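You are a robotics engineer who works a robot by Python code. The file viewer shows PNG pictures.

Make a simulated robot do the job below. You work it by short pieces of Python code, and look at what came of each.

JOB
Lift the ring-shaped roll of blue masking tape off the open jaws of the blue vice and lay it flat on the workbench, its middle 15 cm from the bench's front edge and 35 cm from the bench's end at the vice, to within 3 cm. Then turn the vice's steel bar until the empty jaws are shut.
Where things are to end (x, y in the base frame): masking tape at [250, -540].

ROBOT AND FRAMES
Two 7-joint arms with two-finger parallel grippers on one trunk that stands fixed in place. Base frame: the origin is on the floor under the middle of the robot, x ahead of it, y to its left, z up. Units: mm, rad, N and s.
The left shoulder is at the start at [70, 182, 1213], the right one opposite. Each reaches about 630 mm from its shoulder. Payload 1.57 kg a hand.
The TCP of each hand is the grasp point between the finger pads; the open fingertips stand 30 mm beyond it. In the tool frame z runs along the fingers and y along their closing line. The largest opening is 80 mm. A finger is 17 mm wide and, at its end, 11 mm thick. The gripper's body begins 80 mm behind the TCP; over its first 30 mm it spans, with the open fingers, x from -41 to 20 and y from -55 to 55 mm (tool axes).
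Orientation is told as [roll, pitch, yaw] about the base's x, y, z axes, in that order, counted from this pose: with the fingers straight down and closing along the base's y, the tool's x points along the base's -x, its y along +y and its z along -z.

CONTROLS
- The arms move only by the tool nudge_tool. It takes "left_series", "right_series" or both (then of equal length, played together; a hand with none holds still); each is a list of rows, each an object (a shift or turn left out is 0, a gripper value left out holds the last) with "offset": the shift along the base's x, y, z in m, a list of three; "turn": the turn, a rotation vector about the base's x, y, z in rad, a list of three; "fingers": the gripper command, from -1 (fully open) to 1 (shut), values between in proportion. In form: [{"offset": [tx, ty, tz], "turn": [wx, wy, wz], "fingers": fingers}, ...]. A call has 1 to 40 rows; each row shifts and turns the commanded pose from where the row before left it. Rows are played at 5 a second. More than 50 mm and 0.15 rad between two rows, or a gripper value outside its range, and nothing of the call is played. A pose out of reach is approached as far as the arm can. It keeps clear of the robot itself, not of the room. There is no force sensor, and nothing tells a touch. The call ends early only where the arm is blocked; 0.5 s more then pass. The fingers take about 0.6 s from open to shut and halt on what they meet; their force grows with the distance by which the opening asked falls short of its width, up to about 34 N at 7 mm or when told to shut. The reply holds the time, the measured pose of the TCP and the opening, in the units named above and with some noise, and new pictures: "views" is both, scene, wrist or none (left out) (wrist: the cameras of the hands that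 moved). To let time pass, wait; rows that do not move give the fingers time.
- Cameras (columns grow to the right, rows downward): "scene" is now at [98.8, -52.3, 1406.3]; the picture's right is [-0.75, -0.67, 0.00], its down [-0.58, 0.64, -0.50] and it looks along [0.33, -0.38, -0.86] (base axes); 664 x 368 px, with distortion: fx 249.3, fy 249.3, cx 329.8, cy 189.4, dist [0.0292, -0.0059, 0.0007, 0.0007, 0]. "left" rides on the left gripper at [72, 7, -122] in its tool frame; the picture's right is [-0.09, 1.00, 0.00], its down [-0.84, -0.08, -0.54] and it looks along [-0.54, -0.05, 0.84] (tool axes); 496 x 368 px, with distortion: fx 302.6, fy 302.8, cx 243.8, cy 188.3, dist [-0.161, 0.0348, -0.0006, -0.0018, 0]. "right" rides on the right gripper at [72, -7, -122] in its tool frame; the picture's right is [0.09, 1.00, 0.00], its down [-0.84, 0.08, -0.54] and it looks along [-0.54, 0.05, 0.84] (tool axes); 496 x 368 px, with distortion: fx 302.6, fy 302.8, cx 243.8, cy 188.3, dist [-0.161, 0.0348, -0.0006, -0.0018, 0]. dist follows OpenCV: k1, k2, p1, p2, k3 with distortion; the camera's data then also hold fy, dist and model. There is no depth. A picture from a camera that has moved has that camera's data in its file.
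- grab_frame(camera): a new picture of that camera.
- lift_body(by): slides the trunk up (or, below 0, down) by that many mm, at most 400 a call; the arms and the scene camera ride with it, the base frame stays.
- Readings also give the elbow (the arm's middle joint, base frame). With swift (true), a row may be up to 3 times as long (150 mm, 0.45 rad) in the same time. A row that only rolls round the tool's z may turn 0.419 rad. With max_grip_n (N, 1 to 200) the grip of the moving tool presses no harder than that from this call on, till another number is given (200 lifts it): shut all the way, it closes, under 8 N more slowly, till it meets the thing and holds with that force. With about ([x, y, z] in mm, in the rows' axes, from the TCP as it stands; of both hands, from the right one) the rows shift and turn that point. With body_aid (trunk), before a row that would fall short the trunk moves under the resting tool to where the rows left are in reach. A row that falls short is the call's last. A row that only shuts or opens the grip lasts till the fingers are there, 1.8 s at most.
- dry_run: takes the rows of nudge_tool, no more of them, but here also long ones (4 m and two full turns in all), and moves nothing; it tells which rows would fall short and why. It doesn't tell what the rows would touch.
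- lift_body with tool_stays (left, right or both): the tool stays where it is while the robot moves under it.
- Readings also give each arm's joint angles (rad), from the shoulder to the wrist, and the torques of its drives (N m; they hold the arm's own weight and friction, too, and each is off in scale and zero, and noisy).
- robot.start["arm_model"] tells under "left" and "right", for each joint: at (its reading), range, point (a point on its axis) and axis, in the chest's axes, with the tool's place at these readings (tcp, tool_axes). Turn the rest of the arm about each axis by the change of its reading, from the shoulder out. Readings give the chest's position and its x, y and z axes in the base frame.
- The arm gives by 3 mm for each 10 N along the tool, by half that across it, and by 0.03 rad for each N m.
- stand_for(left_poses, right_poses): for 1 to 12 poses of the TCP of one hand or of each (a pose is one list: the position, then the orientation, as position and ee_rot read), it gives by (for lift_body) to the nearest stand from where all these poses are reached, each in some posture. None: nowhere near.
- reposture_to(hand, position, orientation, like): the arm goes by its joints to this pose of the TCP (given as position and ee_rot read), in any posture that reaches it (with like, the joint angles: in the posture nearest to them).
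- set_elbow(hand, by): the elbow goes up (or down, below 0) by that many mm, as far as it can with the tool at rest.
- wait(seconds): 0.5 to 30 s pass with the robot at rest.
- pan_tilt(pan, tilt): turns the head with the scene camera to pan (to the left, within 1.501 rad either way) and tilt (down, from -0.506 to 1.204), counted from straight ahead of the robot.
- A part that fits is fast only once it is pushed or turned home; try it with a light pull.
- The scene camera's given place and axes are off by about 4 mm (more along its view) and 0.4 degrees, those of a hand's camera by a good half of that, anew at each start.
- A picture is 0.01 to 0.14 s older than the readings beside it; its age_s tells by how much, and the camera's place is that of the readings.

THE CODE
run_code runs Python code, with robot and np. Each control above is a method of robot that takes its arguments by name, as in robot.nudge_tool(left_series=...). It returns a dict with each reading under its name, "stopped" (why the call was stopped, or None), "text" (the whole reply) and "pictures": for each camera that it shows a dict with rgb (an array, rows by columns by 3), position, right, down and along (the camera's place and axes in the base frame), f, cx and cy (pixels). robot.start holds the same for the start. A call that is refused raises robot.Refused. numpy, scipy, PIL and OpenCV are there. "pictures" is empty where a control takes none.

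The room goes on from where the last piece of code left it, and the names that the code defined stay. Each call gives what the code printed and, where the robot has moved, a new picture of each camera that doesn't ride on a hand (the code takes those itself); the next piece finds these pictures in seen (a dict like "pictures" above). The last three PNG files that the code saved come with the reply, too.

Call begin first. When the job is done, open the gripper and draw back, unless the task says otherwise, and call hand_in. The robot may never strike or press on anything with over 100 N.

Request:
begin()

```text
The code runs in /workdir/runs/start0.
time_s: 0.0
left_position: [328.0, -22.7, 1151.5]
left_ee_rot: [0.001, -0.001, 0.004]
left_finger_gap: 80.1
left_joint angles: [2.072, 0.03, -1.529, 1.319, -1.096, 1.738, -1.798]
left_joint torques: [5.93, 0.37, 2.99, -1.83, 0.07, 0.05, 0.05]
left_elbow: [260.3, 166.6, 1316.9]
right_position: [290.9, -355.6, 1238.6]
right_ee_rot: [0.0, 0.0, 0.001]
right_finger_gap: 80.0
right_joint angles: [2.234, -0.098, 1.314, 1.272, 0.974, 2.009, 1.74]
right_joint torques: [4.56, -1.34, -2.58, -1.08, -0.04, -0.02, -0.02]
right_elbow: [245.5, -182.1, 1354.4]
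trunk travel left (down, up): [-850.0, 90.0]
chest position: [3.1, -2.3, 1212.3]
chest axes: [[1.0, 0.0004, -0.0026], [-0.0004, 1.0, 0.0013], [0.0026, -0.0013, 1.0]]
head pan, tilt: [-0.841, 1.042]
at 0 s; pictures: scene
```

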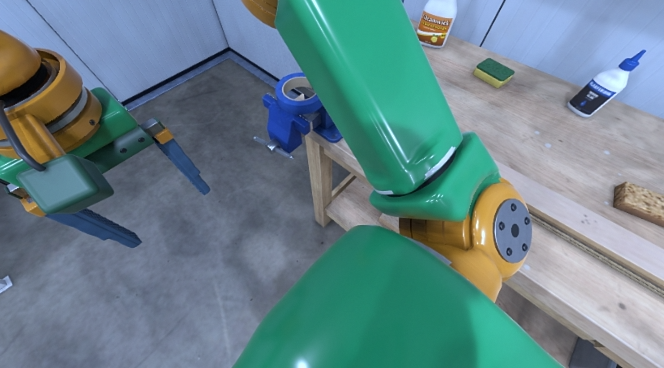

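```python
import numpy as np, cv2, json
from PIL import Image
def show(o,d=0):
    if isinstance(o,dict):
        return {k:show(v) for k,v in o.items()}
    if isinstance(o,np.ndarray) and o.size>50: return f'arr{o.shape}'
    return o
print(show(robot.start))
for c in ['left','right']:
    r=robot.grab_frame(camera=c)
    p=r['pictures'][c]
    print(show(p))
    Image.fromarray(p['rgb']).resize((992,736),Image.LANCZOS).save(f'{c}.png')
p=robot.start['pictures']['scene']
Image.fromarray(p['rgb']).resize((1328,736),Image.LANCZOS).save('s.png')
```

```text
{'stopped': None, 'text': 'time_s: 0.0\nleft_position: [328.0, -22.7, 1151.5]\nleft_ee_rot: [0.001, -0.001, 0.004]\nleft_finger_gap: 80.1\nleft_joint angles: [2.072, 0.03, -1.529, 1.319, -1.096, 1.738, -1.798]\nleft_joint torques: [5.93, 0.37, 2.99, -1.83, 0.07, 0.05, 0.05]\nleft_elbow: [260.3, 166.6, 1316.9]\nright_position: [290.9, -355.6, 1238.6]\nright_ee_rot: [0.0, 0.0, 0.001]\nright_finger_gap: 80.0\nright_joint angles: [2.234, -0.098, 1.314, 1.272, 0.974, 2.009, 1.74]\nright_joint torques: [4.56, -1.34, -2.58, -1.08, -0.04, -0.02, -0.02]\nright_elbow: [245.5, -182.1, 1354.4]\ntrunk travel left (down, up): [-850.0, 90.0]\nchest position: [3.1, -2.3, 1212.3]\nchest axes: [[1.0, 0.0004, -0.0026], [-0.0004, 1.0, 0.0013], [0.0026, -0.0013, 1.0]]\nhead pan, tilt: [-0.841, 1.042]', 'time_s': 0.0, 'left_position': [328.0, -22.7, 1151.5], 'left_ee_rot': [0.001, -0.001, 0.004], 'left_finger_gap': 80.1, 'left_joint angles': [2.072, 0.03, -1.529, 1.319, -1.096, 1.738, -1.798], 'left_joint torques': [5.93, 0.37, 2.99, -1.83, 0.07, 0.05, 0.05], 'left_elbow': [260.3, 166.6, 1316.9], 'right_position': [290.9, -355.6, 1238.6], 'right_ee_rot': [0.0, 0.0, 0.001], 'right_finger_gap': 80.0, 'right_joint angles': [2.234, -0.098, 1.314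, 1.272, 0.974, 2.009, 1.74], 'right_joint torques': [4.56, -1.34, -2.58, -1.08, -0.04, -0.02, -0.02], 'right_elbow': [245.5, -182.1, 1354.4], 'trunk travel left (down, up)': [-850.0, 90.0], 'chest position': [3.1, -2.3, 1212.3], 'chest axes': [[1.0, 0.0004, -0.0026], [-0.0004, 1.0, 0.0013], [0.0026, -0.0013, 1.0]], 'head pan, tilt': [-0.841, 1.042], 'pictures': {'scene': {'position': array([  98.8,  -52.3, 1406.3]), 'right': array([-0.7452, -0.6668,  0.001 ]), 'down': array([-0.5768,  0.6439, -0.5027]), 'along': array([ 0.3345, -0.3752, -0.8645]), 'f': 249.3, 'cx': 329.8, 'cy': 189.4, 'fy': 249.3, 'dist': array([ 0.0292, -0.0059,  0.0007,  0.0007,  0.    ]), 'model': 'radial', 'age_s': 0.139, 'rgb': 'arr(368, 664, 3)'}, 'right': {'position': array([ 219.7, -361.6, 1359.9]), 'right': array([-9.260e-02,  9.957e-01, -2.000e-04]), 'down': array([0.8377, 0.078 , 0.5406]), 'along': array([ 0.5382,  0.0498, -0.8413]), 'f': 302.6, 'cx': 243.8, 'cy': 188.3, 'fy': 302.8, 'dist': array([-0.161 ,  0.0348, -0.0006, -0.0018,  0.    ]), 'model': 'radial', 'age_s': 0.114, 'rgb': 'arr(368, 496, 3)'}, 'left': {'position': array([ 256.5,  -17. , 1273. ]), 'right': array([0.0879, 0.9961, 0.001 ]), 'down': array([ 0.837 , -0.0744,  0.5422]), 'along': array([ 0.5401, -0.0468, -0.8403]), 'f': 302.6, 'cx': 243.8, 'cy': 188.3, 'fy': 302.8, 'dist': array([-0.161 ,  0.0348, -0.0006, -0.0018,  0.    ]), 'model': 'radial', 'age_s': 0.116, 'rgb': 'arr(368, 496, 3)'}}, 'arm_model': {'left': {'at': [2.07118, 0.03054, -1.52891, 1.32034, -1.09624, 1.7387, -1.79699], 'range': [[-1.15192, 2.96706], [-0.40143, 2.56563], [-2.56563, 2.56563], [0.03491, 2.51327], [-2.86234, 2.86234], [-2.00713, 2.00713], [-3.00197, 3.00197]], 'point': [[66.9, 131.4, -0.2], [66.9, 183.7, -0.3], [124.2, 185.7, 31.3], [258.3, 168.1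, 106.1], [291.6, 112.4, 127.3], [322.3, -19.1, 150.7], [322.5, -19.3, 95.7]], 'axis': [[0.0, -1.0, 0.0013], [-0.4821, 0.0012, 0.8761], [-0.8757, -0.0312, -0.4818], [0.4828, -0.043, -0.8747], [-0.2234, 0.9597, -0.1705], [0.9738, 0.2274, 0.0039], [-0.0046, 0.0024, 1.0]], 'slides': [False, False, False, False, False, False, False], 'tcp': [323.2, -19.7, -59.3], 'tool_axes': [[-1.0, -0.0032, -0.0046], [-0.0032, 1.0, -0.0024], [0.0046, -0.0024, -1.0]]}, 'right': {'at': [2.2335, -0.09826, 1.31458, 1.27322, 0.97389, 2.0094, 1.74027], 'range': [[-1.15192, 2.96706], [-0.40143, 2.56563], [-2.56563, 2.56563], [0.03491, 2.51327], [-2.86234, 2.86234], [-2.00713, 2.00713], [-3.00197, 3.00197]], 'point': [[66.9, -128.2, 0.2], [66.9, -180.4, 0.2], [118.2, -173.9, 40.5], [236.0, -180.3, 140.2], [263.1, -229.4, 179.2], [283.9, -351.5, 237.9], [284.1, -351.7, 182.9]], 'axis': [[0.0, -1.0, 0.0013], [0.6173, -0.0011, -0.7867], [0.7829, 0.0989, 0.6142], [0.6167, -0.2532, -0.7454], [0.1514, -0.891, 0.4279], [0.9856, 0.1693, 0.0039], [0.0044, -0.0029, -1.0]], 'slides': [False, False, False, False, False, False, False], 'tcp': [284.8, -352.1, 27.9], 'tool_axes': [[-1.0, -0.0006, -0.0044], [-0.0006, 1.0, -0.0029], [0.0044, -0.0029, -1.0]]}}}
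{'position': array([ 256.5,  -17. , 1273. ]), 'right': array([0.0879, 0.9961, 0.001 ]), 'down': array([ 0.837 , -0.0744,  0.5422]), 'along': array([ 0.5401, -0.0468, -0.8403]), 'f': 302.6, 'cx': 243.8, 'cy': 188.3, 'fy': 302.8, 'dist': array([-0.161 ,  0.0348, -0.0006, -0.0018,  0.    ]), 'model': 'radial', 'age_s': 0.116, 'rgb': 'arr(368, 496, 3)'}
{'position': array([ 219.7, -361.6, 1359.9]), 'right': array([-9.260e-02,  9.957e-01, -2.000e-04]), 'down': array([0.8377, 0.078 , 0.5406]), 'along': array([ 0.5382,  0.0498, -0.8413]), 'f': 302.6, 'cx': 243.8, 'cy': 188.3, 'fy': 302.8, 'dist': array([-0.161 ,  0.0348, -0.0006, -0.0018,  0.    ]), 'model': 'radial', 'age_s': 0.114, 'rgb': 'arr(368, 496, 3)'}
at 0 s; pictures: left.png, right.png, s.png
```

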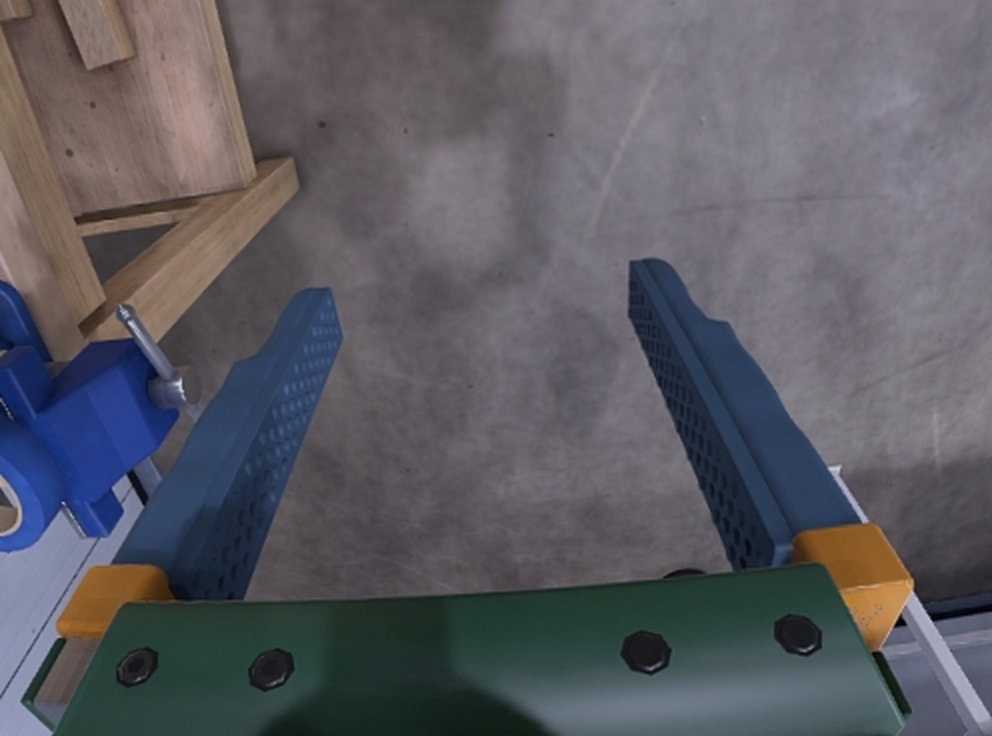

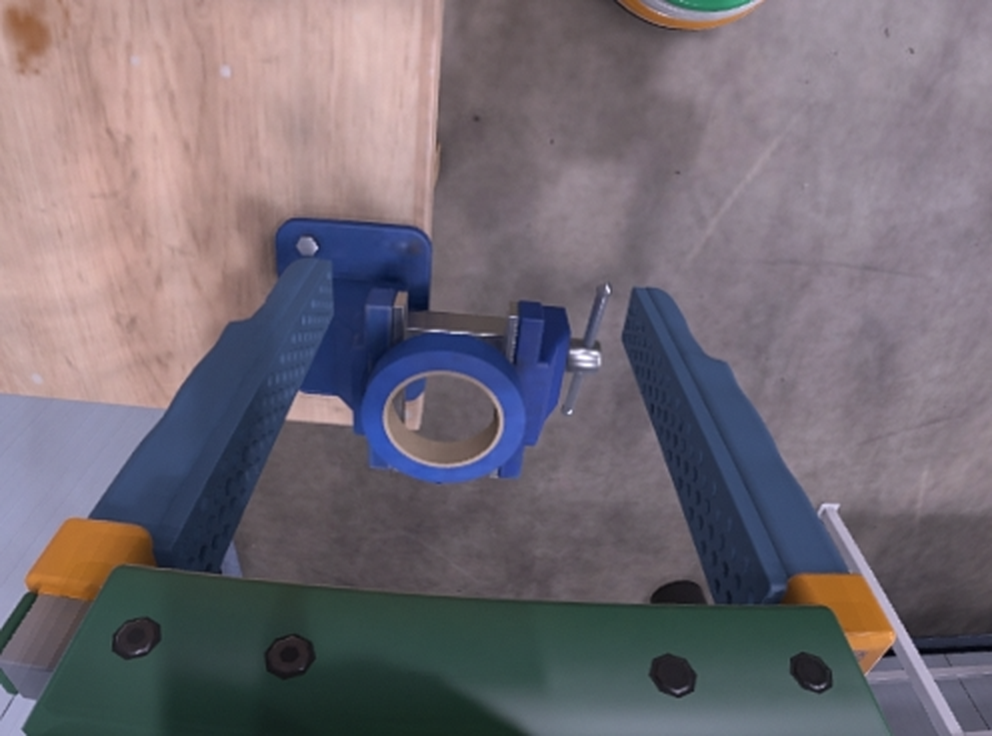

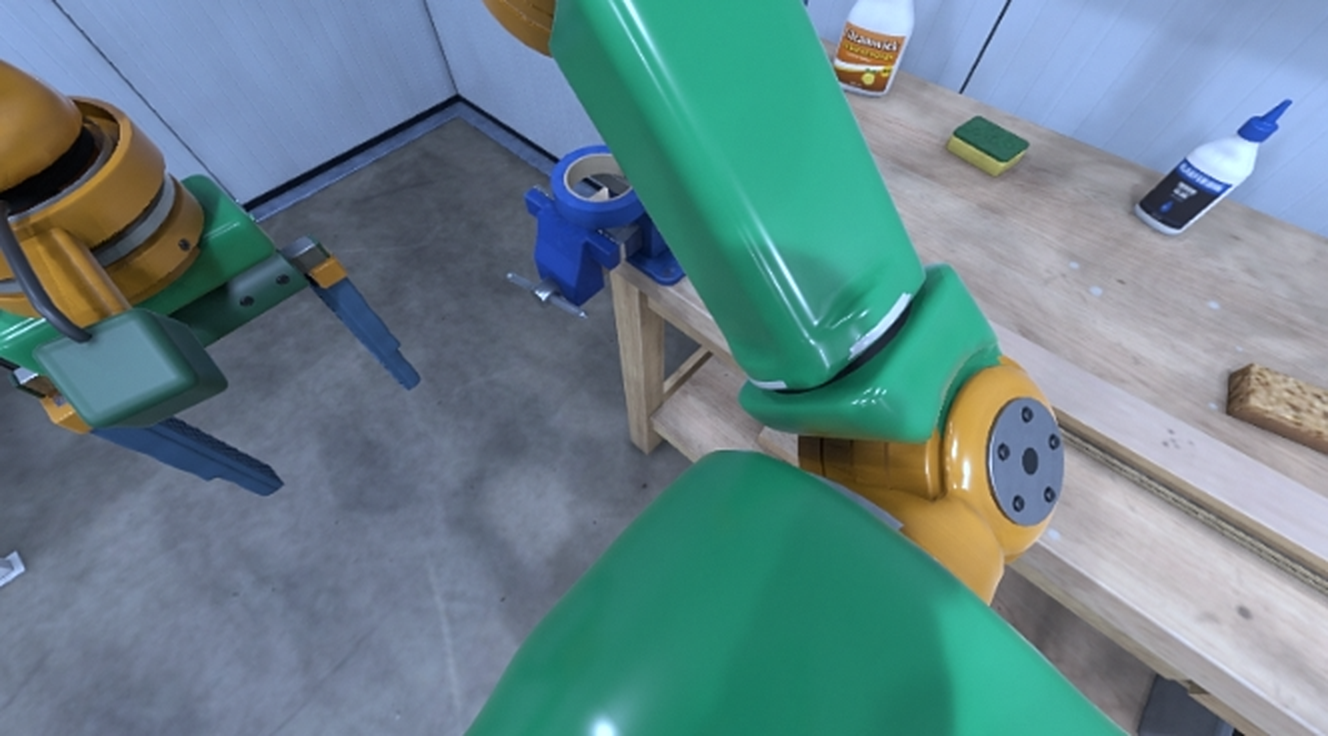

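```python
from scipy.spatial.transform import Rotation as Rot
def Kof(p): return np.array([[p['f'],0,p['cx']],[0,p.get('fy',p['f']),p['cy']],[0,0,1.]])
def Rof(p):
    R=np.array([p['right'],p['down'],p['along']]); u,s,v=np.linalg.svd(R); return u@v
def ray(p,uv):
    n=cv2.undistortPointsIter(np.array([[uv]],float),Kof(p),np.array(p['dist']),None,None,(3,100,1e-9))[0,0]
    d=Rof(p).T@np.array([n[0],n[1],1]); return np.array(p['position'],float),d/np.linalg.norm(d)
def proj(p,X):
    X=np.atleast_2d(np.array(X,float)); Xc=(X-p['position'])@Rof(p).T
    return cv2.projectPoints(Xc,np.zeros(3),np.zeros(3),Kof(p),np.array(p['dist']))[0][:,0]
def tri(*obs):
    A=np.zeros((3,3));b=np.zeros(3);rs=[]
    for p,uv in obs:
        o,d=ray(p,uv);M=np.eye(3)-np.outer(d,d);A+=M;b+=M@o;rs.append((M,o))
    X=np.linalg.solve(A,b)
    return X.round(1),[round(float(np.linalg.norm(M@(X-o))),1) for M,o in rs]
def onpl(p,uv,ax,val):
    o,d=ray(p,uv);return (o+d*(val-o[ax])/d[ax]).round(1)
def save(p,name,s=2,box=None):
    im=Image.fromarray(p['rgb'])
    if box: im=im.crop(box)
    im.resize((im.width*s,im.height*s),Image.LANCZOS).save(name)
def U(u,v,s=2,box=(0,0)): return ((u+.5)/s-.5+box[0],(v+.5)/s-.5+box[1])
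S0=robot.start['pictures']['scene'];L0=robot.start['pictures']['left'];R0=robot.start['pictures']['right']
print('bar near end',tri((S0,U(584,315)),(L0,U(123,310)),(R0,U(605,288))))
print('bar far end',tri((S0,U(510,276)),(R0,U(568,412))))
print('hub',tri((S0,U(543,295)),(L0,U(180,390)),(R0,U(590,357))))
print('tape',tri((S0,U(598,176)),(R0,U(443,418))))
```

```text
bar near end (array([ 395.5, -257.3,  950.2]), [2.2, 1.7, 0.9])
bar far end (array([ 545.2, -256. ,  903. ]), [1.3, 1.3])
hub (array([ 467.3, -253.2,  931.5]), [1.7, 1.1, 1.1])
tape (array([ 472.4, -368.6, 1028. ]), [3.8, 3.8])
at 0 s; pictures: none, as the robot has not moved
```

```python
RD=np.diag([-1.,1,-1])
def e2R(e): return Rot.from_euler('xyz',e).as_matrix()@RD
def R2e(R): return Rot.from_matrix(R@RD).as_euler('xyz')
last=robot.start
def st(r=None,h='right'):
    r=r or last
    print(h,r[h+'_position'],r[h+'_ee_rot'],'gap',r[h+'_finger_gap'],'q',r[h+'_joint angles'],'tq',r[h+'_joint torques'],'elb',r[h+'_elbow'],'chest',r['chest position'][2],'t',r['time_s'],'stopped',r['stopped'])
def rows_to(p0,R0_,p1,R1,step=30,astep=0.1,fingers=None):
    dp=np.array(p1,float)-p0; rv=Rot.from_matrix(R1@R0_.T).as_rotvec()
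    n=int(max(1,np.ceil(np.linalg.norm(dp)/step),np.ceil(np.linalg.norm(rv)/astep)))
    row={'offset':list(dp/n/1000),'turn':list(rv/n)}
    if fingers is not None: row['fingers']=fingers
    return [dict(row) for _ in range(n)]
def cur(h): return np.array(last[h+'_position'],float),e2R(last[h+'_ee_rot'])
def play(h,rows,views=None,**kw):
    global last
    for i in range(0,len(rows),40):
        k=dict(kw); k[h+'_series']=rows[i:i+40]
        if views and i+40>=len(rows): k['views']=views
        last=robot.nudge_tool(**k)
        if last['stopped']: print('STOPPED',last['stopped']);break
    return last
def goto(h,p,R=None,step=30,astep=0.1,fingers=None,views=None,**kw):
    p0,R0_=cur(h)
    if R is None: R=R0_
    elif np.array(R).shape==(3,): R=e2R(R)
    r=play(h,rows_to(p0,R0_,p,R,step,astep,fingers),views,**kw); st(r,h); return r
def dry(h,p,R):
    p0,R0_=cur(h)
    if np.array(R).shape==(3,): R=e2R(R)
    r=robot.dry_run(**{h+'_series':rows_to(p0,R0_,p,R,50,0.15)}); print(r['text']); return r
def cam(c):
    return robot.grab_frame(camera=c)['pictures'][c]
dry('right',[400,-365,1140],[0,0,0])
dry('right',[200,-540,1100],[0,0,0])
dry('right',[250,-540,900],[0,0,0])
dry('right',[440,-365,1015],[0,0,0])
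```

```text
every row is in reach
every row is in reach
every row is in reach
every row is in reach
at 0 s; pictures: scene
```

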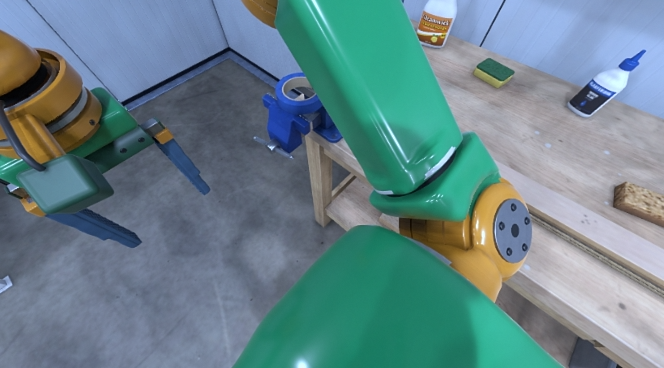

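```python
goto('right',[200,-520,1180],[0,0,0]); R1=cam('right'); save(R1,'a.png')
goto('right',[360,-440,1150],[0,0,0]); R2=cam('right'); save(R2,'b.png')
goto('right',[390,-320,1130],[0,0,0]); R3=cam('right'); save(R3,'c.png')
```

```text
right [199.1, -520.7, 1180.3] [0.0, 0.002, 0.0] gap 80.0 q [2.433, 0.579, 1.438, 0.871, 0.789, 1.73, 1.574] tq [2.49, -3.79, -1.61, -2.07, 0.0, 0.05, 0.04] elb [178.5, -320.4, 1344.3] chest 1212.1 t 2.6 stopped None
right [358.7, -438.4, 1150.2] [0.0, -0.003, 0.001] gap 80.0 q [2.1, 0.332, 1.682, 0.712, 1.03, 1.758, 2.073] tq [5.24, -1.66, -1.8, -1.36, -0.01, 0.06, 0.05] elb [242.8, -275.1, 1309.3] chest 1212.2 t 4.8 stopped None
right [389.9, -319.4, 1128.8] [-0.002, 0.004, 0.0] gap 80.0 q [2.077, -0.201, 1.773, 1.236, 1.073, 1.648, 2.138] tq [6.57, -0.38, -2.81, -1.44, -0.01, 0.05, -0.07] elb [260.8, -160.9, 1317.1] chest 1211.9 t 6.3 stopped None
at 6 s; pictures: scene, a.png, b.png, c.png
```

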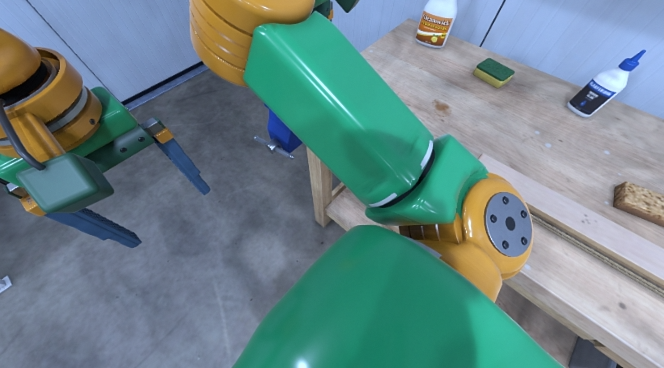

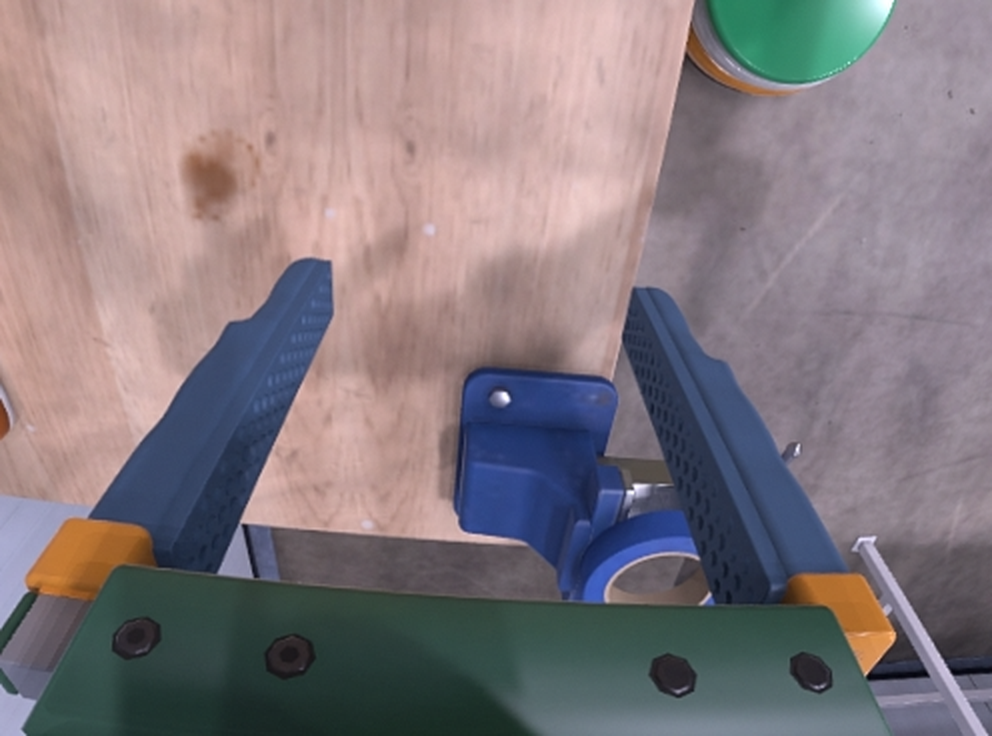

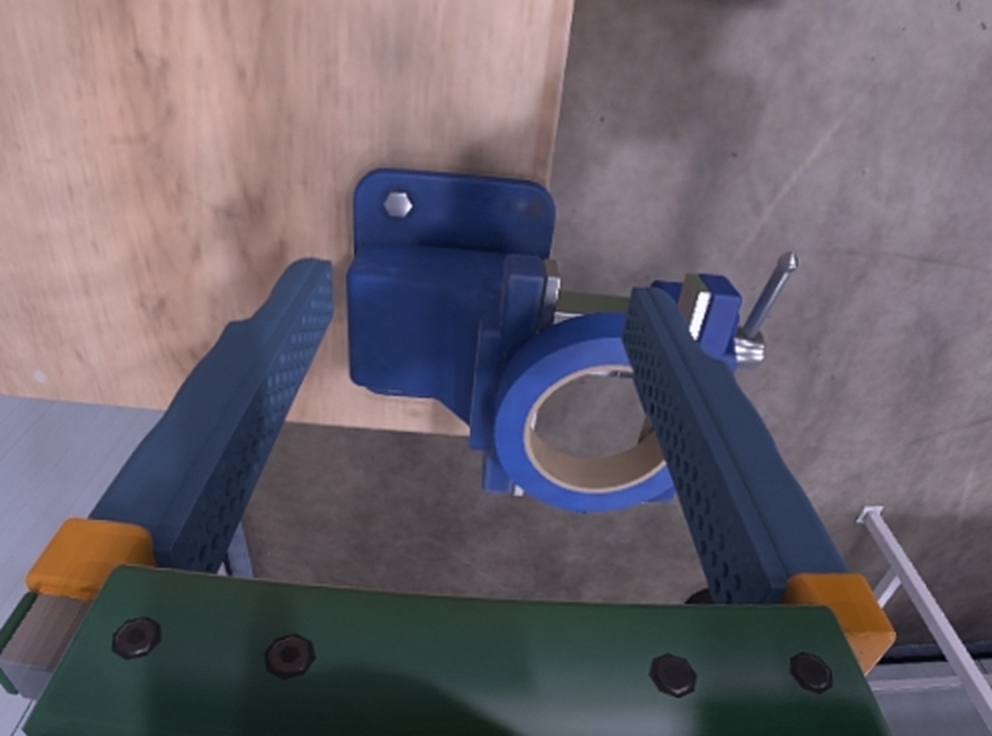

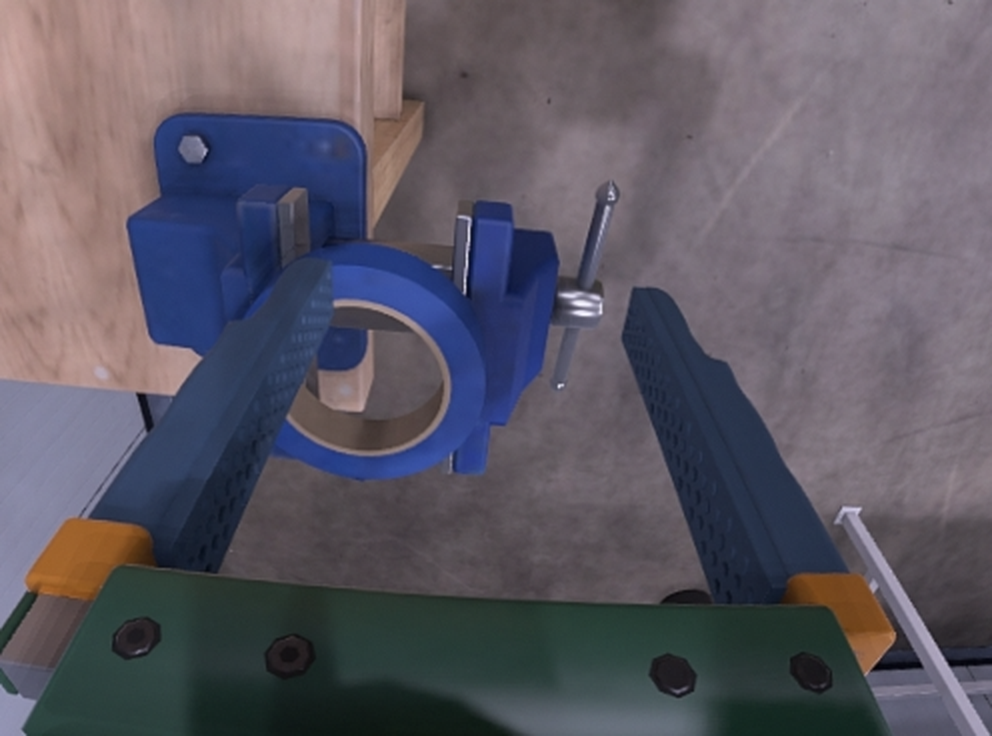

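```python
goto('right',[400,-365,1130],[0,0,0]); R4=cam('right'); save(R4,'a.png',3)
print('bolt',tri((R0,U(307,246)),(R1,U(499,398)),(R2,U(398,204)),(R3,U(193,149))))
print('spot',tri((R0,U(226,71)),(R1,U(430,230))))
print('spot2',tri((R0,U(37,379)),(R1,U(366,524)),(R2,U(39,376))))
print('bar near',tri((R0,U(605,289)),(R1,U(793,449)),(R2,U(788,262)),(R3,U(609,192)),(L0,U(124,312))))
print('bar far',tri((R0,U(568,410)),(R3,U(560,384)),(S0,U(512,277))))
print('fixed jaw near inner top',tri((R0,U(407,307)),(R2,U(559,277)),(R3,U(303,200))))
print('mov jaw near inner top',tri((R0,U(511,317)),(R2,U(699,291)),(R3,U(458,215))))
```

```text
right [401.4, -363.4, 1131.1] [-0.002, 0.003, -0.001] gap 80.0 q [2.039, 0.04, 1.759, 0.918, 1.077, 1.698, 2.196] tq [6.19, -0.86, -2.36, -1.24, -0.02, -0.09, -0.06] elb [267.4, -212.1, 1306.8] chest 1211.4 t 7.3 stopped None
bolt (array([ 402. , -491.2,  901.7]), [0.4, 0.4, 1.2, 1.3])
spot (array([ 273.2, -553.8,  882.2]), [0.7, 0.7])
spot2 (array([ 388.5, -578.7, 1103.4]), [17.1, 34.1, 17.0])
bar near (array([ 396.3, -258.7,  950. ]), [0.7, 0.6, 0.9, 1.2, 0.7])
bar far (array([ 543.3, -257. ,  902.3]), [1.2, 0.7, 0.7])
fixed jaw near inner top (array([ 399.8, -399.2,  999.5]), [0.7, 0.4, 0.5])
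mov jaw near inner top (array([ 397.2, -331.6, 1007.8]), [1.4, 0.9, 1.5])
at 7 s; pictures: scene, a.png
```

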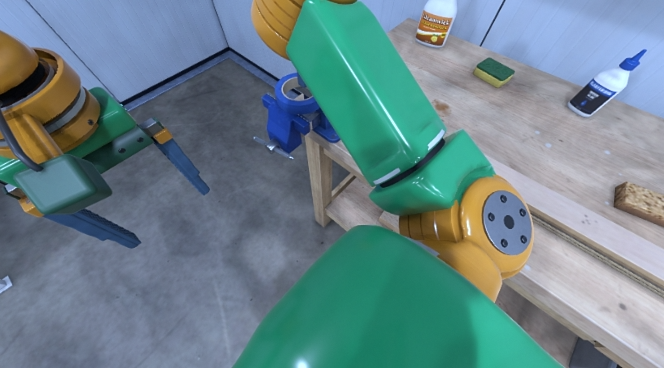

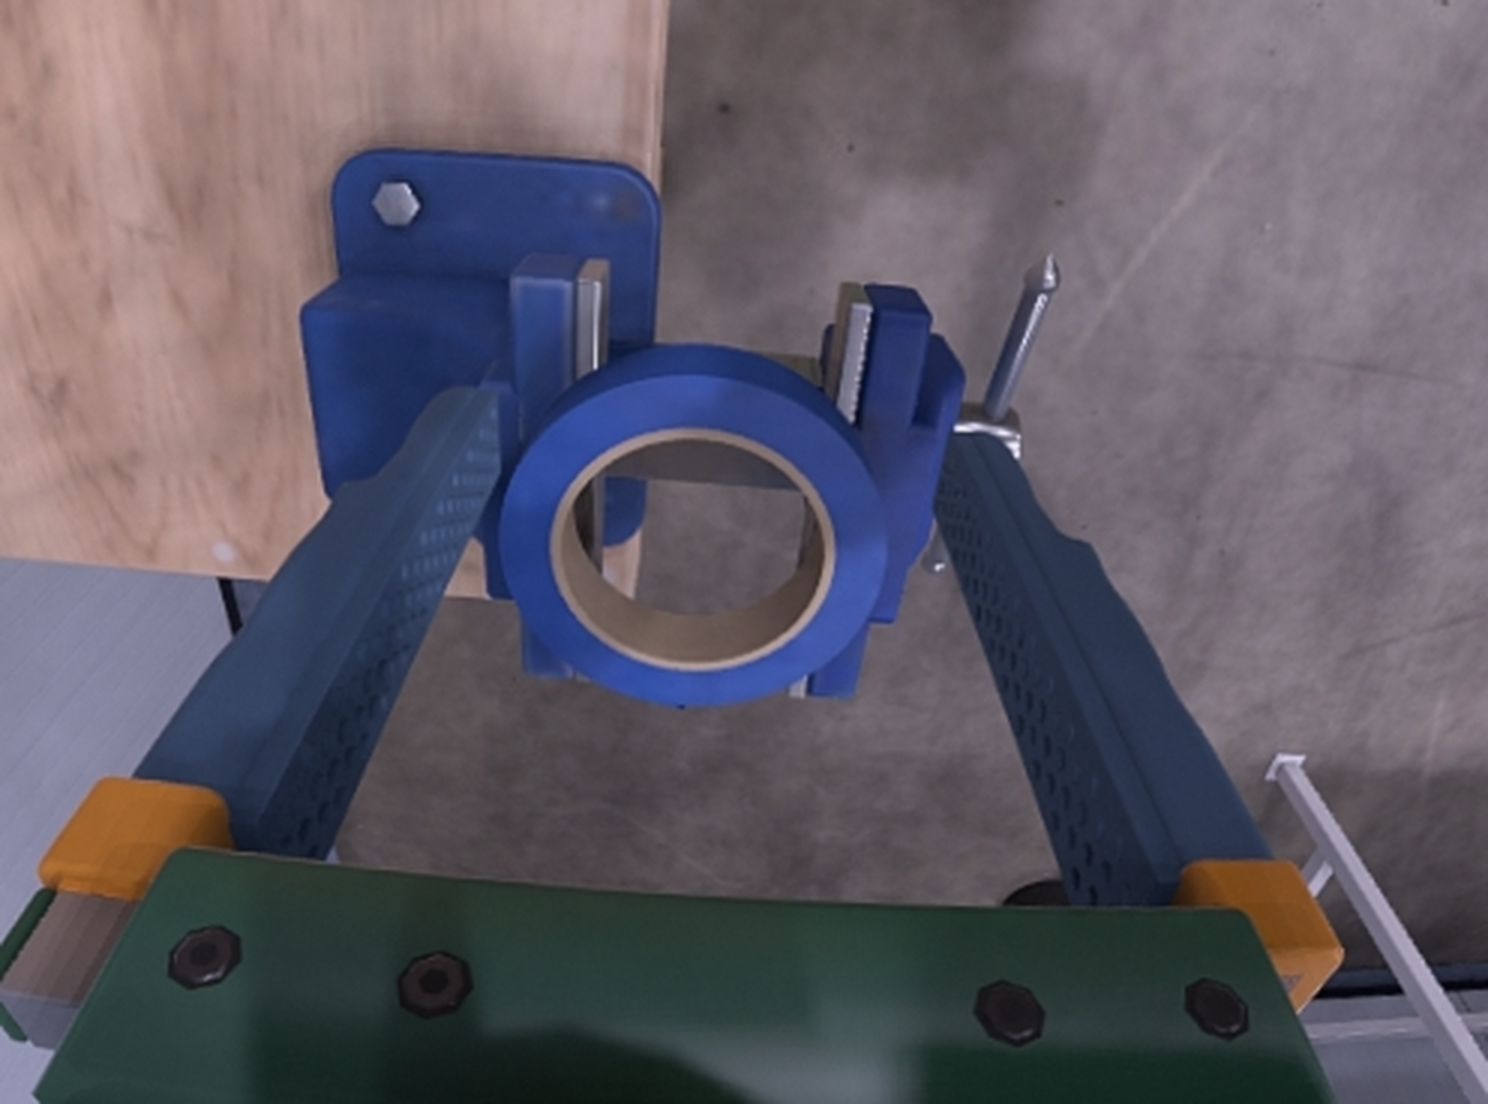

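```python
from scipy.optimize import least_squares
def fitcirc(obs,x0):
    def res(x):
        out=[]
        for p,uv in obs:
            o,d=ray(p,uv);X=o+d*(x[2]-o[2])/d[2];out.append(np.hypot(X[0]-x[0],X[1]-x[1])-x[3])
        return out
    s=least_squares(res,x0);print(s.x.round(1),np.round(s.fun,1));return s.x
obs=[(R4,U(*a,3)) for a in [(551,545),(836,550),(693,429),(692,671)]]+[(R0,U(*a)) for a in [(383,418),(504,420),(443,371),(443,467)]]+[(R3,U(*a)) for a in [(451,380),(345,299),(365,456)]]+[(R2,U(*a)) for a in [(523,430),(610,365),(590,492)]]
c=fitcirc(obs,[470,-365,1028,40])
for a in [(499,540),(888,545),(693,375),(690,707)]:
    X=onpl(R4,U(*a,3),2,c[2]);print(X,np.hypot(*(X[:2]-c[:2])))
print('bottom outer near',onpl(R4,U(693,343,3),0,c[0]-55))
print('fixed',tri((R4,U(600,279,3)),(R2,U(559,277)),(R3,U(303,200))))
print('moving',tri((R4,U(851,304,3)),(R2,U(699,291)),(R3,U(458,215))))
print('spot',tri((R4,U(224,552,3)),(R1,U(366,524))))
for z in [882,890]:
  print('edge',[onpl(R4,U(*a,3),2,z) for a in [(665,20),(660,150),(10,558),(260,580),(480,598)]])
  print('edge',[onpl(R1,U(*a),2,z) for a in [(680,70),(640,270),(10,497),(260,526),(500,545)]])
```

```text
[ 468.7 -368.8 1031.4   40.8] [-1.1  1.6 -0.1  0.6  0.4  0.2  0.1 -0.4 -2.  -0.4  0.7  0.5  0.5 -0.8]
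[ 467.2 -423.5 1031.4] 54.68029786923624
[ 458.9 -312.3 1031.4] 57.3893914591153
[ 413.  -371.5 1031.4] 55.794093124783465
[ 524.9 -364.8 1031.4] 56.314480197098895
bottom outer near [ 413.7 -372.4 1004.3]
fixed (array([ 399.3, -399.6,  999.4]), [0.5, 0.4, 0.2])
moving (array([ 396.9, -331.8, 1008.8]), [1.5, 1.1, 1.4])
spot (array([ 583.6, -606.3,  877.7]), [0.7, 0.7])
edge [array([ 331.5, -393.1,  882. ]), array([ 378.4, -392.2,  882. ]), array([ 595.1, -732.1,  882. ]), array([ 595.4, -586.6,  882. ]), array([ 595.5, -471.5,  882. ])]
edge [array([ 147.1, -398.2,  882. ]), array([ 289.5, -396.1,  882. ]), array([ 596.2, -998.9,  882. ]), array([ 596.5, -715.6,  882. ]), array([ 597.1, -470. ,  882. ])]
edge [array([ 331.4, -392.6,  890. ]), array([ 377.4, -391.7,  890. ]), array([ 589.4, -724.3,  890. ]), array([ 589.6, -581.9,  890. ]), array([ 589.7, -469.3,  890. ])]
edge [array([ 146.7, -400.6,  890. ]), array([ 286.4, -398.6,  890. ]), array([ 587.2, -989.9,  890. ]), array([ 587.6, -712. ,  890. ]), array([ 588.1, -471.1,  890. ])]
at 7 s; pictures: none, as the robot has not moved
```

```python
def fg(gap): return float(np.clip(1-gap/40,-1,1))
goto('right',[468.5,-321,1075],[0,0,0],fingers=fg(46),step=20); R5=cam('right'); save(R5,'a.png',2)
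L1=cam('left'); save(L1,'b.png',2)
print(proj(R5,[[468.7,-368.8+40.8,1031.4],[468.7,-368.8-40.8,1031.4],[468.7-40.8,-368.8,1031.4],[468.7+40.8,-368.8,1031.4]])*2+.5)
```

```text
right [464.6, -326.5, 1078.0] [0.0, -0.005, 0.0] gap 45.9 q [1.813, 0.202, 1.847, 0.307, 1.194, 1.695, 2.642] tq [7.69, -0.03, -1.11, -0.33, 0.02, -0.11, -0.04] elb [277.1, -247.8, 1255.0] chest 1211.7 t 8.8 stopped None
[[473.64502443 287.44327634]
 [209.22558914 268.25668073]
 [335.80909247 140.04690707]
 [344.1262634  388.07643588]]
at 9 s; pictures: scene, a.png, b.png
```

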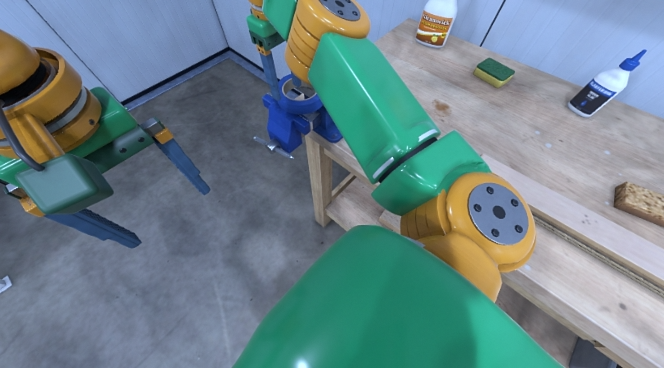

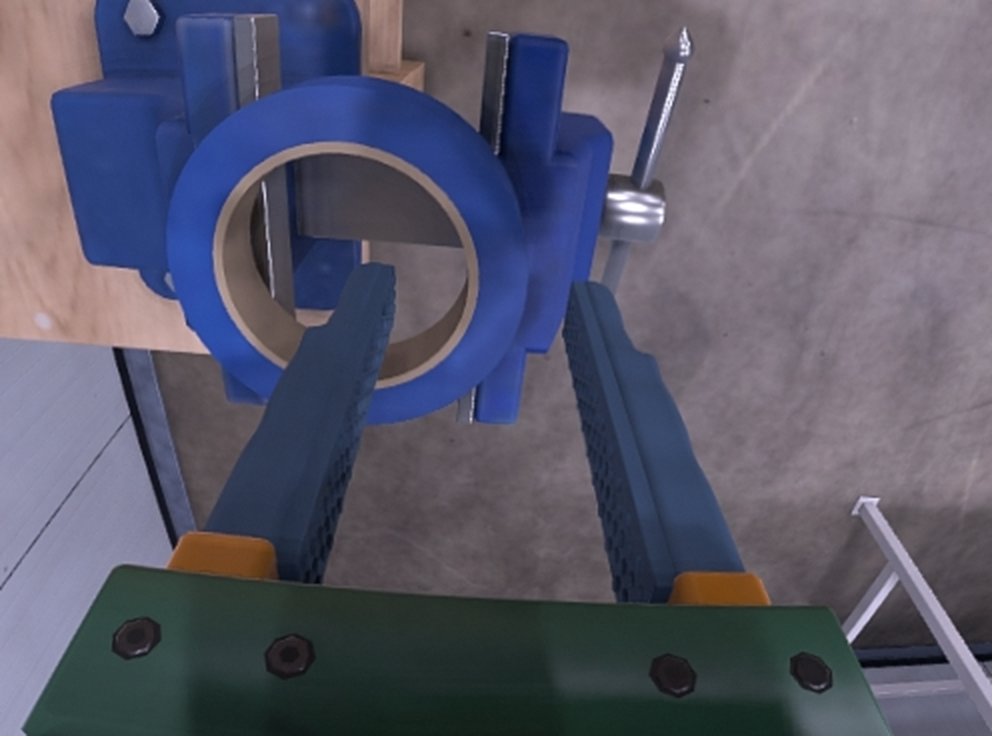

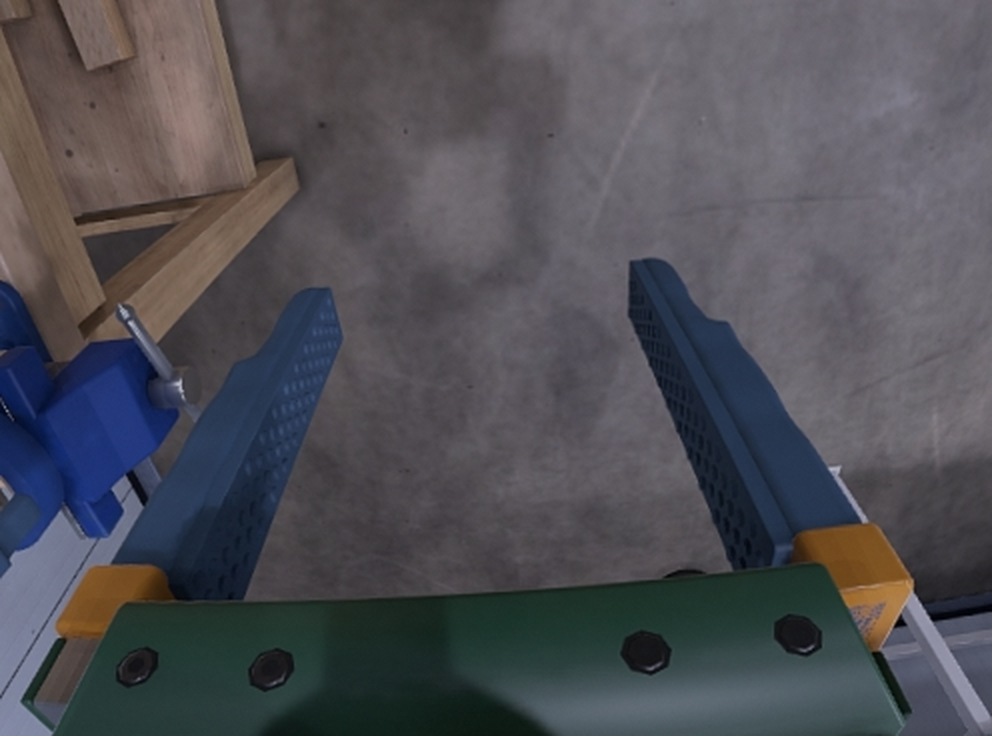

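```python
last=robot.wait(seconds=0.5); st()
last=robot.lift_body(by=-110,tool_stays='right'); st(); st(h='left')
R5=cam('right'); save(R5,'a.png',2)
obs5=obs+[(R5,U(*a)) for a in []]
print(proj(R5,[[468.7,-368.8+40.8,1031.4],[468.7,-368.8-40.8,1031.4],[468.7-40.8,-368.8,1031.4],[468.7+40.8,-368.8,1031.4]])*2+.5)
```

```text
right [464.9, -326.8, 1078.0] [0.002, -0.006, 0.0] gap 45.9 q [1.815, 0.202, 1.847, 0.309, 1.194, 1.693, 2.641] tq [7.35, -0.48, -1.2, -0.5, -0.04, -0.03, -0.04] elb [273.6, -246.0, 1259.2] chest 1211.7 t 9.3 stopped None
right [463.7, -325.7, 1079.6] [0.002, -0.006, 0.0] gap 45.9 q [1.826, 0.218, 1.864, 0.274, 1.173, 1.71, 2.658] tq [6.51, -0.55, -1.08, -1.11, -0.01, -0.11, 0.03] elb [272.2, -250.9, 1253.7] chest 1207.7 t 10.7 stopped None
left [329.6, -21.3, 1145.6] [0.003, 0.001, 0.004] gap 80.1 q [2.07, 0.031, -1.527, 1.325, -1.098, 1.74, -1.794] tq [5.35, 0.29, 2.68, -1.63, 0.03, -0.01, 0.07] elb [259.0, 169.9, 1313.8] chest 1207.7 t 10.7 stopped None
[[475.49005957 286.35253505]
 [213.26608991 267.38861409]
 [339.11809575 140.2963068 ]
 [346.85631853 386.36277987]]
at 11 s; pictures: scene, a.png
```

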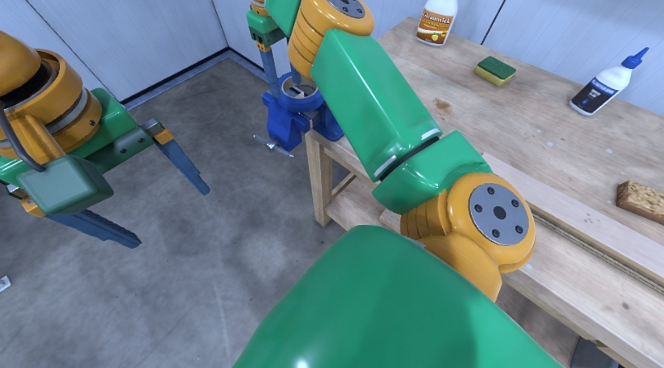

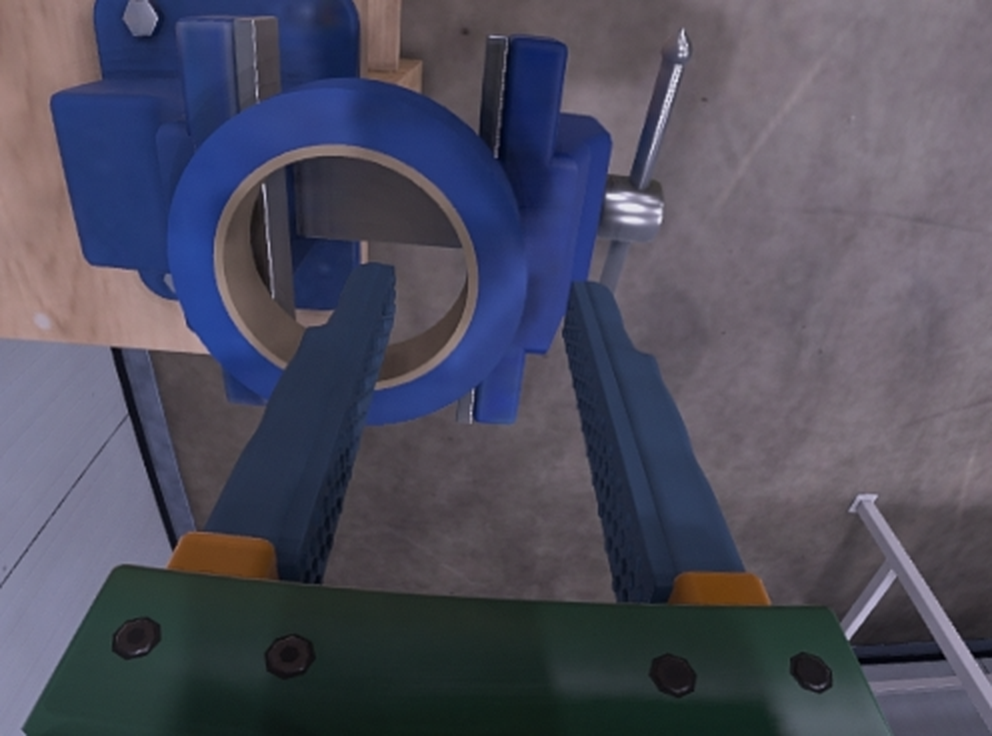

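```python
print(last['text'][:300])
goto('right',[425,-360,1095],[0,0,0])
dry('right',[421.5,-368,1080],[0,0,np.pi/2])
goto('right',[421.5,-368,1080],[0,0,np.pi/2],astep=0.13)
R6=cam('right'); save(R6,'a.png',2)
print(proj(R6,[[468.7,-368.8+40.8,1031.4],[468.7,-368.8-40.8,1031.4],[468.7-40.8,-368.8,1031.4],[468.7+40.8,-368.8,1031.4]])*2+.5)
```

```text
time_s: 10.7
left_position: [329.6, -21.3, 1145.6]
left_ee_rot: [0.003, 0.001, 0.004]
left_finger_gap: 80.1
left_joint angles: [2.07, 0.031, -1.527, 1.325, -1.098, 1.74, -1.794]
left_joint torques: [5.35, 0.29, 2.68, -1.63, 0.03, -0.01, 0.07]
left_elbow: [259.0, 169.9, 1313.8]
right_position: [463.7
right [424.3, -358.9, 1095.0] [-0.001, -0.003, 0.0] gap 45.9 q [1.95, 0.068, 1.805, 0.82, 1.124, 1.642, 2.281] tq [6.3, -0.42, -2.47, -0.89, -0.08, -0.04, -0.04] elb [271.2, -219.7, 1282.3] chest 1207.8 t 11.8 stopped None
every row is in reach
right [420.8, -368.6, 1079.0] [-0.005, -0.001, 1.57] gap 45.9 q [1.984, 0.113, 1.974, 0.84, 0.976, 1.534, 0.714] tq [6.14, -0.47, -2.37, -1.59, -0.03, 0.04, 0.01] elb [269.1, -228.8, 1283.1] chest 1205.8 t 15.0 stopped None
[[339.39383871 375.99178409]
 [331.1386468  122.96916212]
 [469.88772678 273.37170833]
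 [203.92603042 253.38305304]]
at 15 s; pictures: scene, a.png
```

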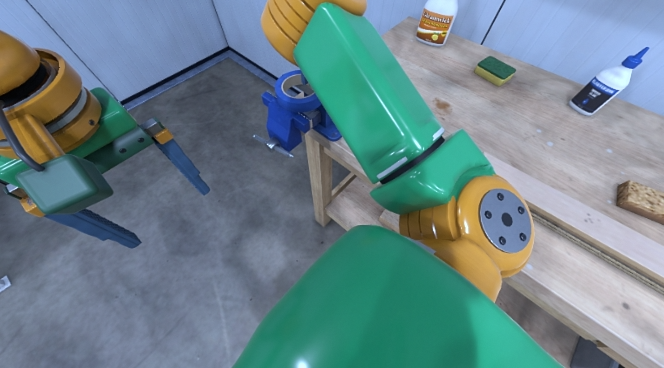

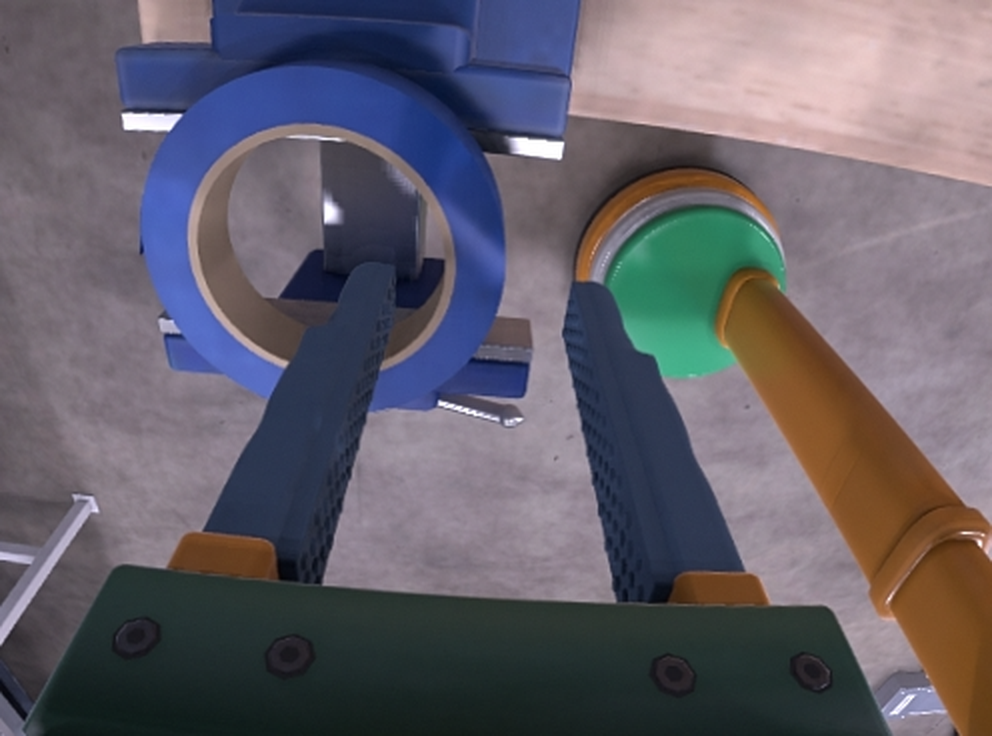

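```python
p0,Rr=cur('right')
for y in [-23,23]:
    print([ (proj(R6,p0+Rr@np.array([x,y,30]))[0]*2+.5).round(0) for x in (-5,5)])
for a in [(188,245),(455,262),(443,262),(505,262),(325,123)]:
    X=onpl(R6,U(*a),2,1030.5); print(a,X,(Rr.T@(X-p0)).round(1))
print('fixed jaw corner',tri((R6,U(562,158)),(R5,U(270,18)),(R4,U(600,279,3))))
print('fixed jaw corner',tri((R6,U(562,158)),(R4,U(600,279,3))))
print('mov jaw corner',tri((R6,U(531,350)),(R4,U(851,304,3))))
```

```text
[array([409., 311.]), array([410., 278.])]
[array([572., 325.]), array([578., 293.])]
(188, 245) [ 514.7 -370.9 1030.5] [  2.3 -93.7  49. ]
(455, 262) [ 432.6 -371.7 1030.5] [  3.1 -11.6  48.6]
(443, 262) [ 436.2 -371.3 1030.5] [  2.7 -15.2  48.6]
(505, 262) [ 417.7 -373.1 1030.5] [ 4.6  3.3 48.5]
(325, 123) [ 470.6 -409.3 1030.5] [ 40.7 -49.6  48.7]
fixed jaw corner (array([ 399.7, -398.8,  995.8]), [1.2, 1.3, 1.3])
fixed jaw corner (array([ 400.1, -399.2,  997.2]), [1.0, 1.0])
mov jaw corner (array([ 400.8, -327.5,  999.9]), [1.8, 1.8])
at 15 s; pictures: none, as the robot has not moved
```

```python
goto('right',[424,-368,1060],[0,0,np.pi/2],step=10)
goto('right',[424,-368,1038],[0,0,np.pi/2],step=8)
R7=cam('right'); save(R7,'a.png',2)
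```

```text
right [423.6, -368.3, 1059.8] [0.006, 0.002, 1.573] gap 45.9 q [1.937, 0.11, 1.99, 0.846, 0.993, 1.492, 0.717] tq [6.95, -1.32, -2.16, -1.11, -0.04, -0.07, -0.02] elb [273.0, -226.3, 1272.5] chest 1205.8 t 15.8 stopped None
right [423.5, -368.3, 1039.6] [-0.002, -0.007, 1.568] gap 45.9 q [1.897, 0.099, 2.012, 0.895, 1.023, 1.431, 0.689] tq [6.84, -1.19, -2.55, -1.21, -0.04, -0.09, -0.05] elb [275.9, -225.5, 1265.7] chest 1205.8 t 17.4 stopped None
at 17 s; pictures: scene, a.png
```

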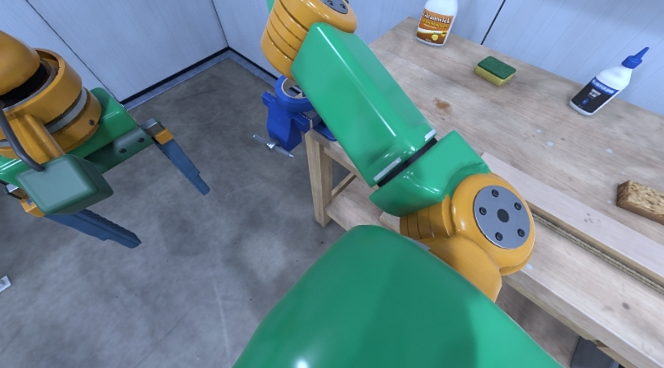

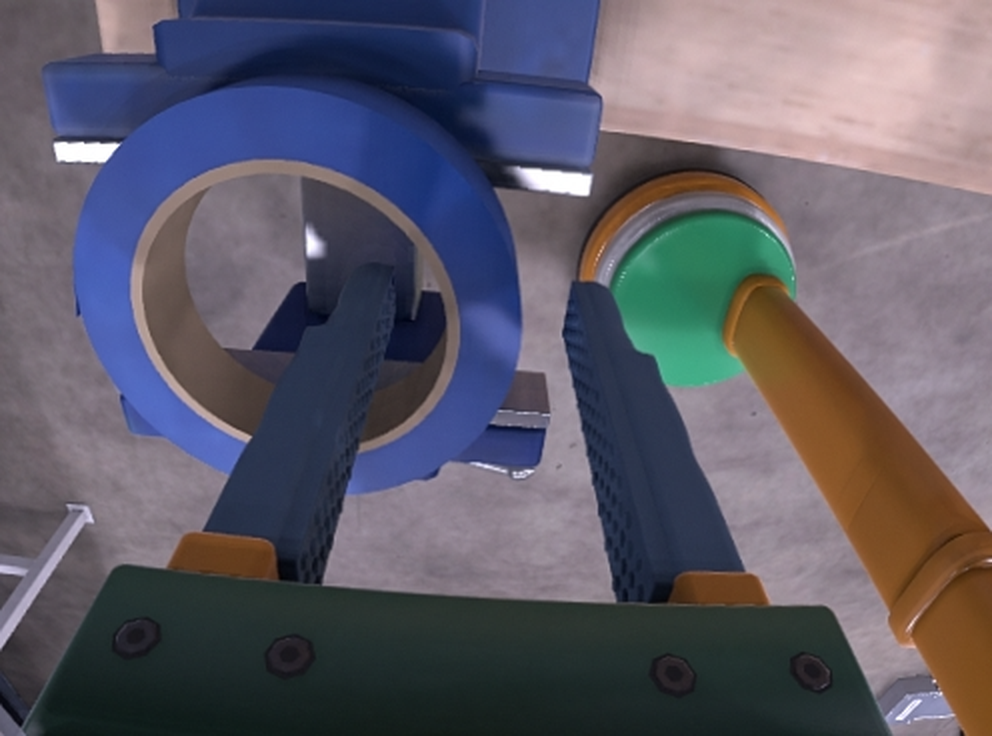

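```python
r=play('right',[{'fingers':fg(30)},{'fingers':fg(24)},{'fingers':fg(20)},{'fingers':fg(16)},{'fingers':1},{},{}],max_grip_n=25); st()
R8=cam('right'); save(R8,'a.png',2)
zg=last['right_position'][2]
goto('right',cur('right')[0]+[0,0,30],[0,0,np.pi/2],step=8)
R9=cam('right'); save(R9,'b.png',2)
```

```text
right [424.4, -367.5, 1038.4] [0.002, -0.002, 1.569] gap 18.4 q [1.897, 0.096, 2.011, 0.894, 1.023, 1.433, 0.696] tq [6.8, -0.56, -2.52, -1.53, 0.01, -0.06, -0.01] elb [275.3, -224.9, 1267.3] chest 1205.8 t 19.8 stopped None
right [425.3, -367.3, 1069.9] [-0.005, 0.002, 1.569] gap 18.4 q [1.955, 0.103, 1.974, 0.845, 0.998, 1.511, 0.719] tq [6.47, -0.77, -2.53, -1.76, -0.07, 0.04, 0.02] elb [274.8, -227.6, 1277.2] chest 1205.8 t 20.9 stopped None
at 21 s; pictures: scene, a.png, b.png
```

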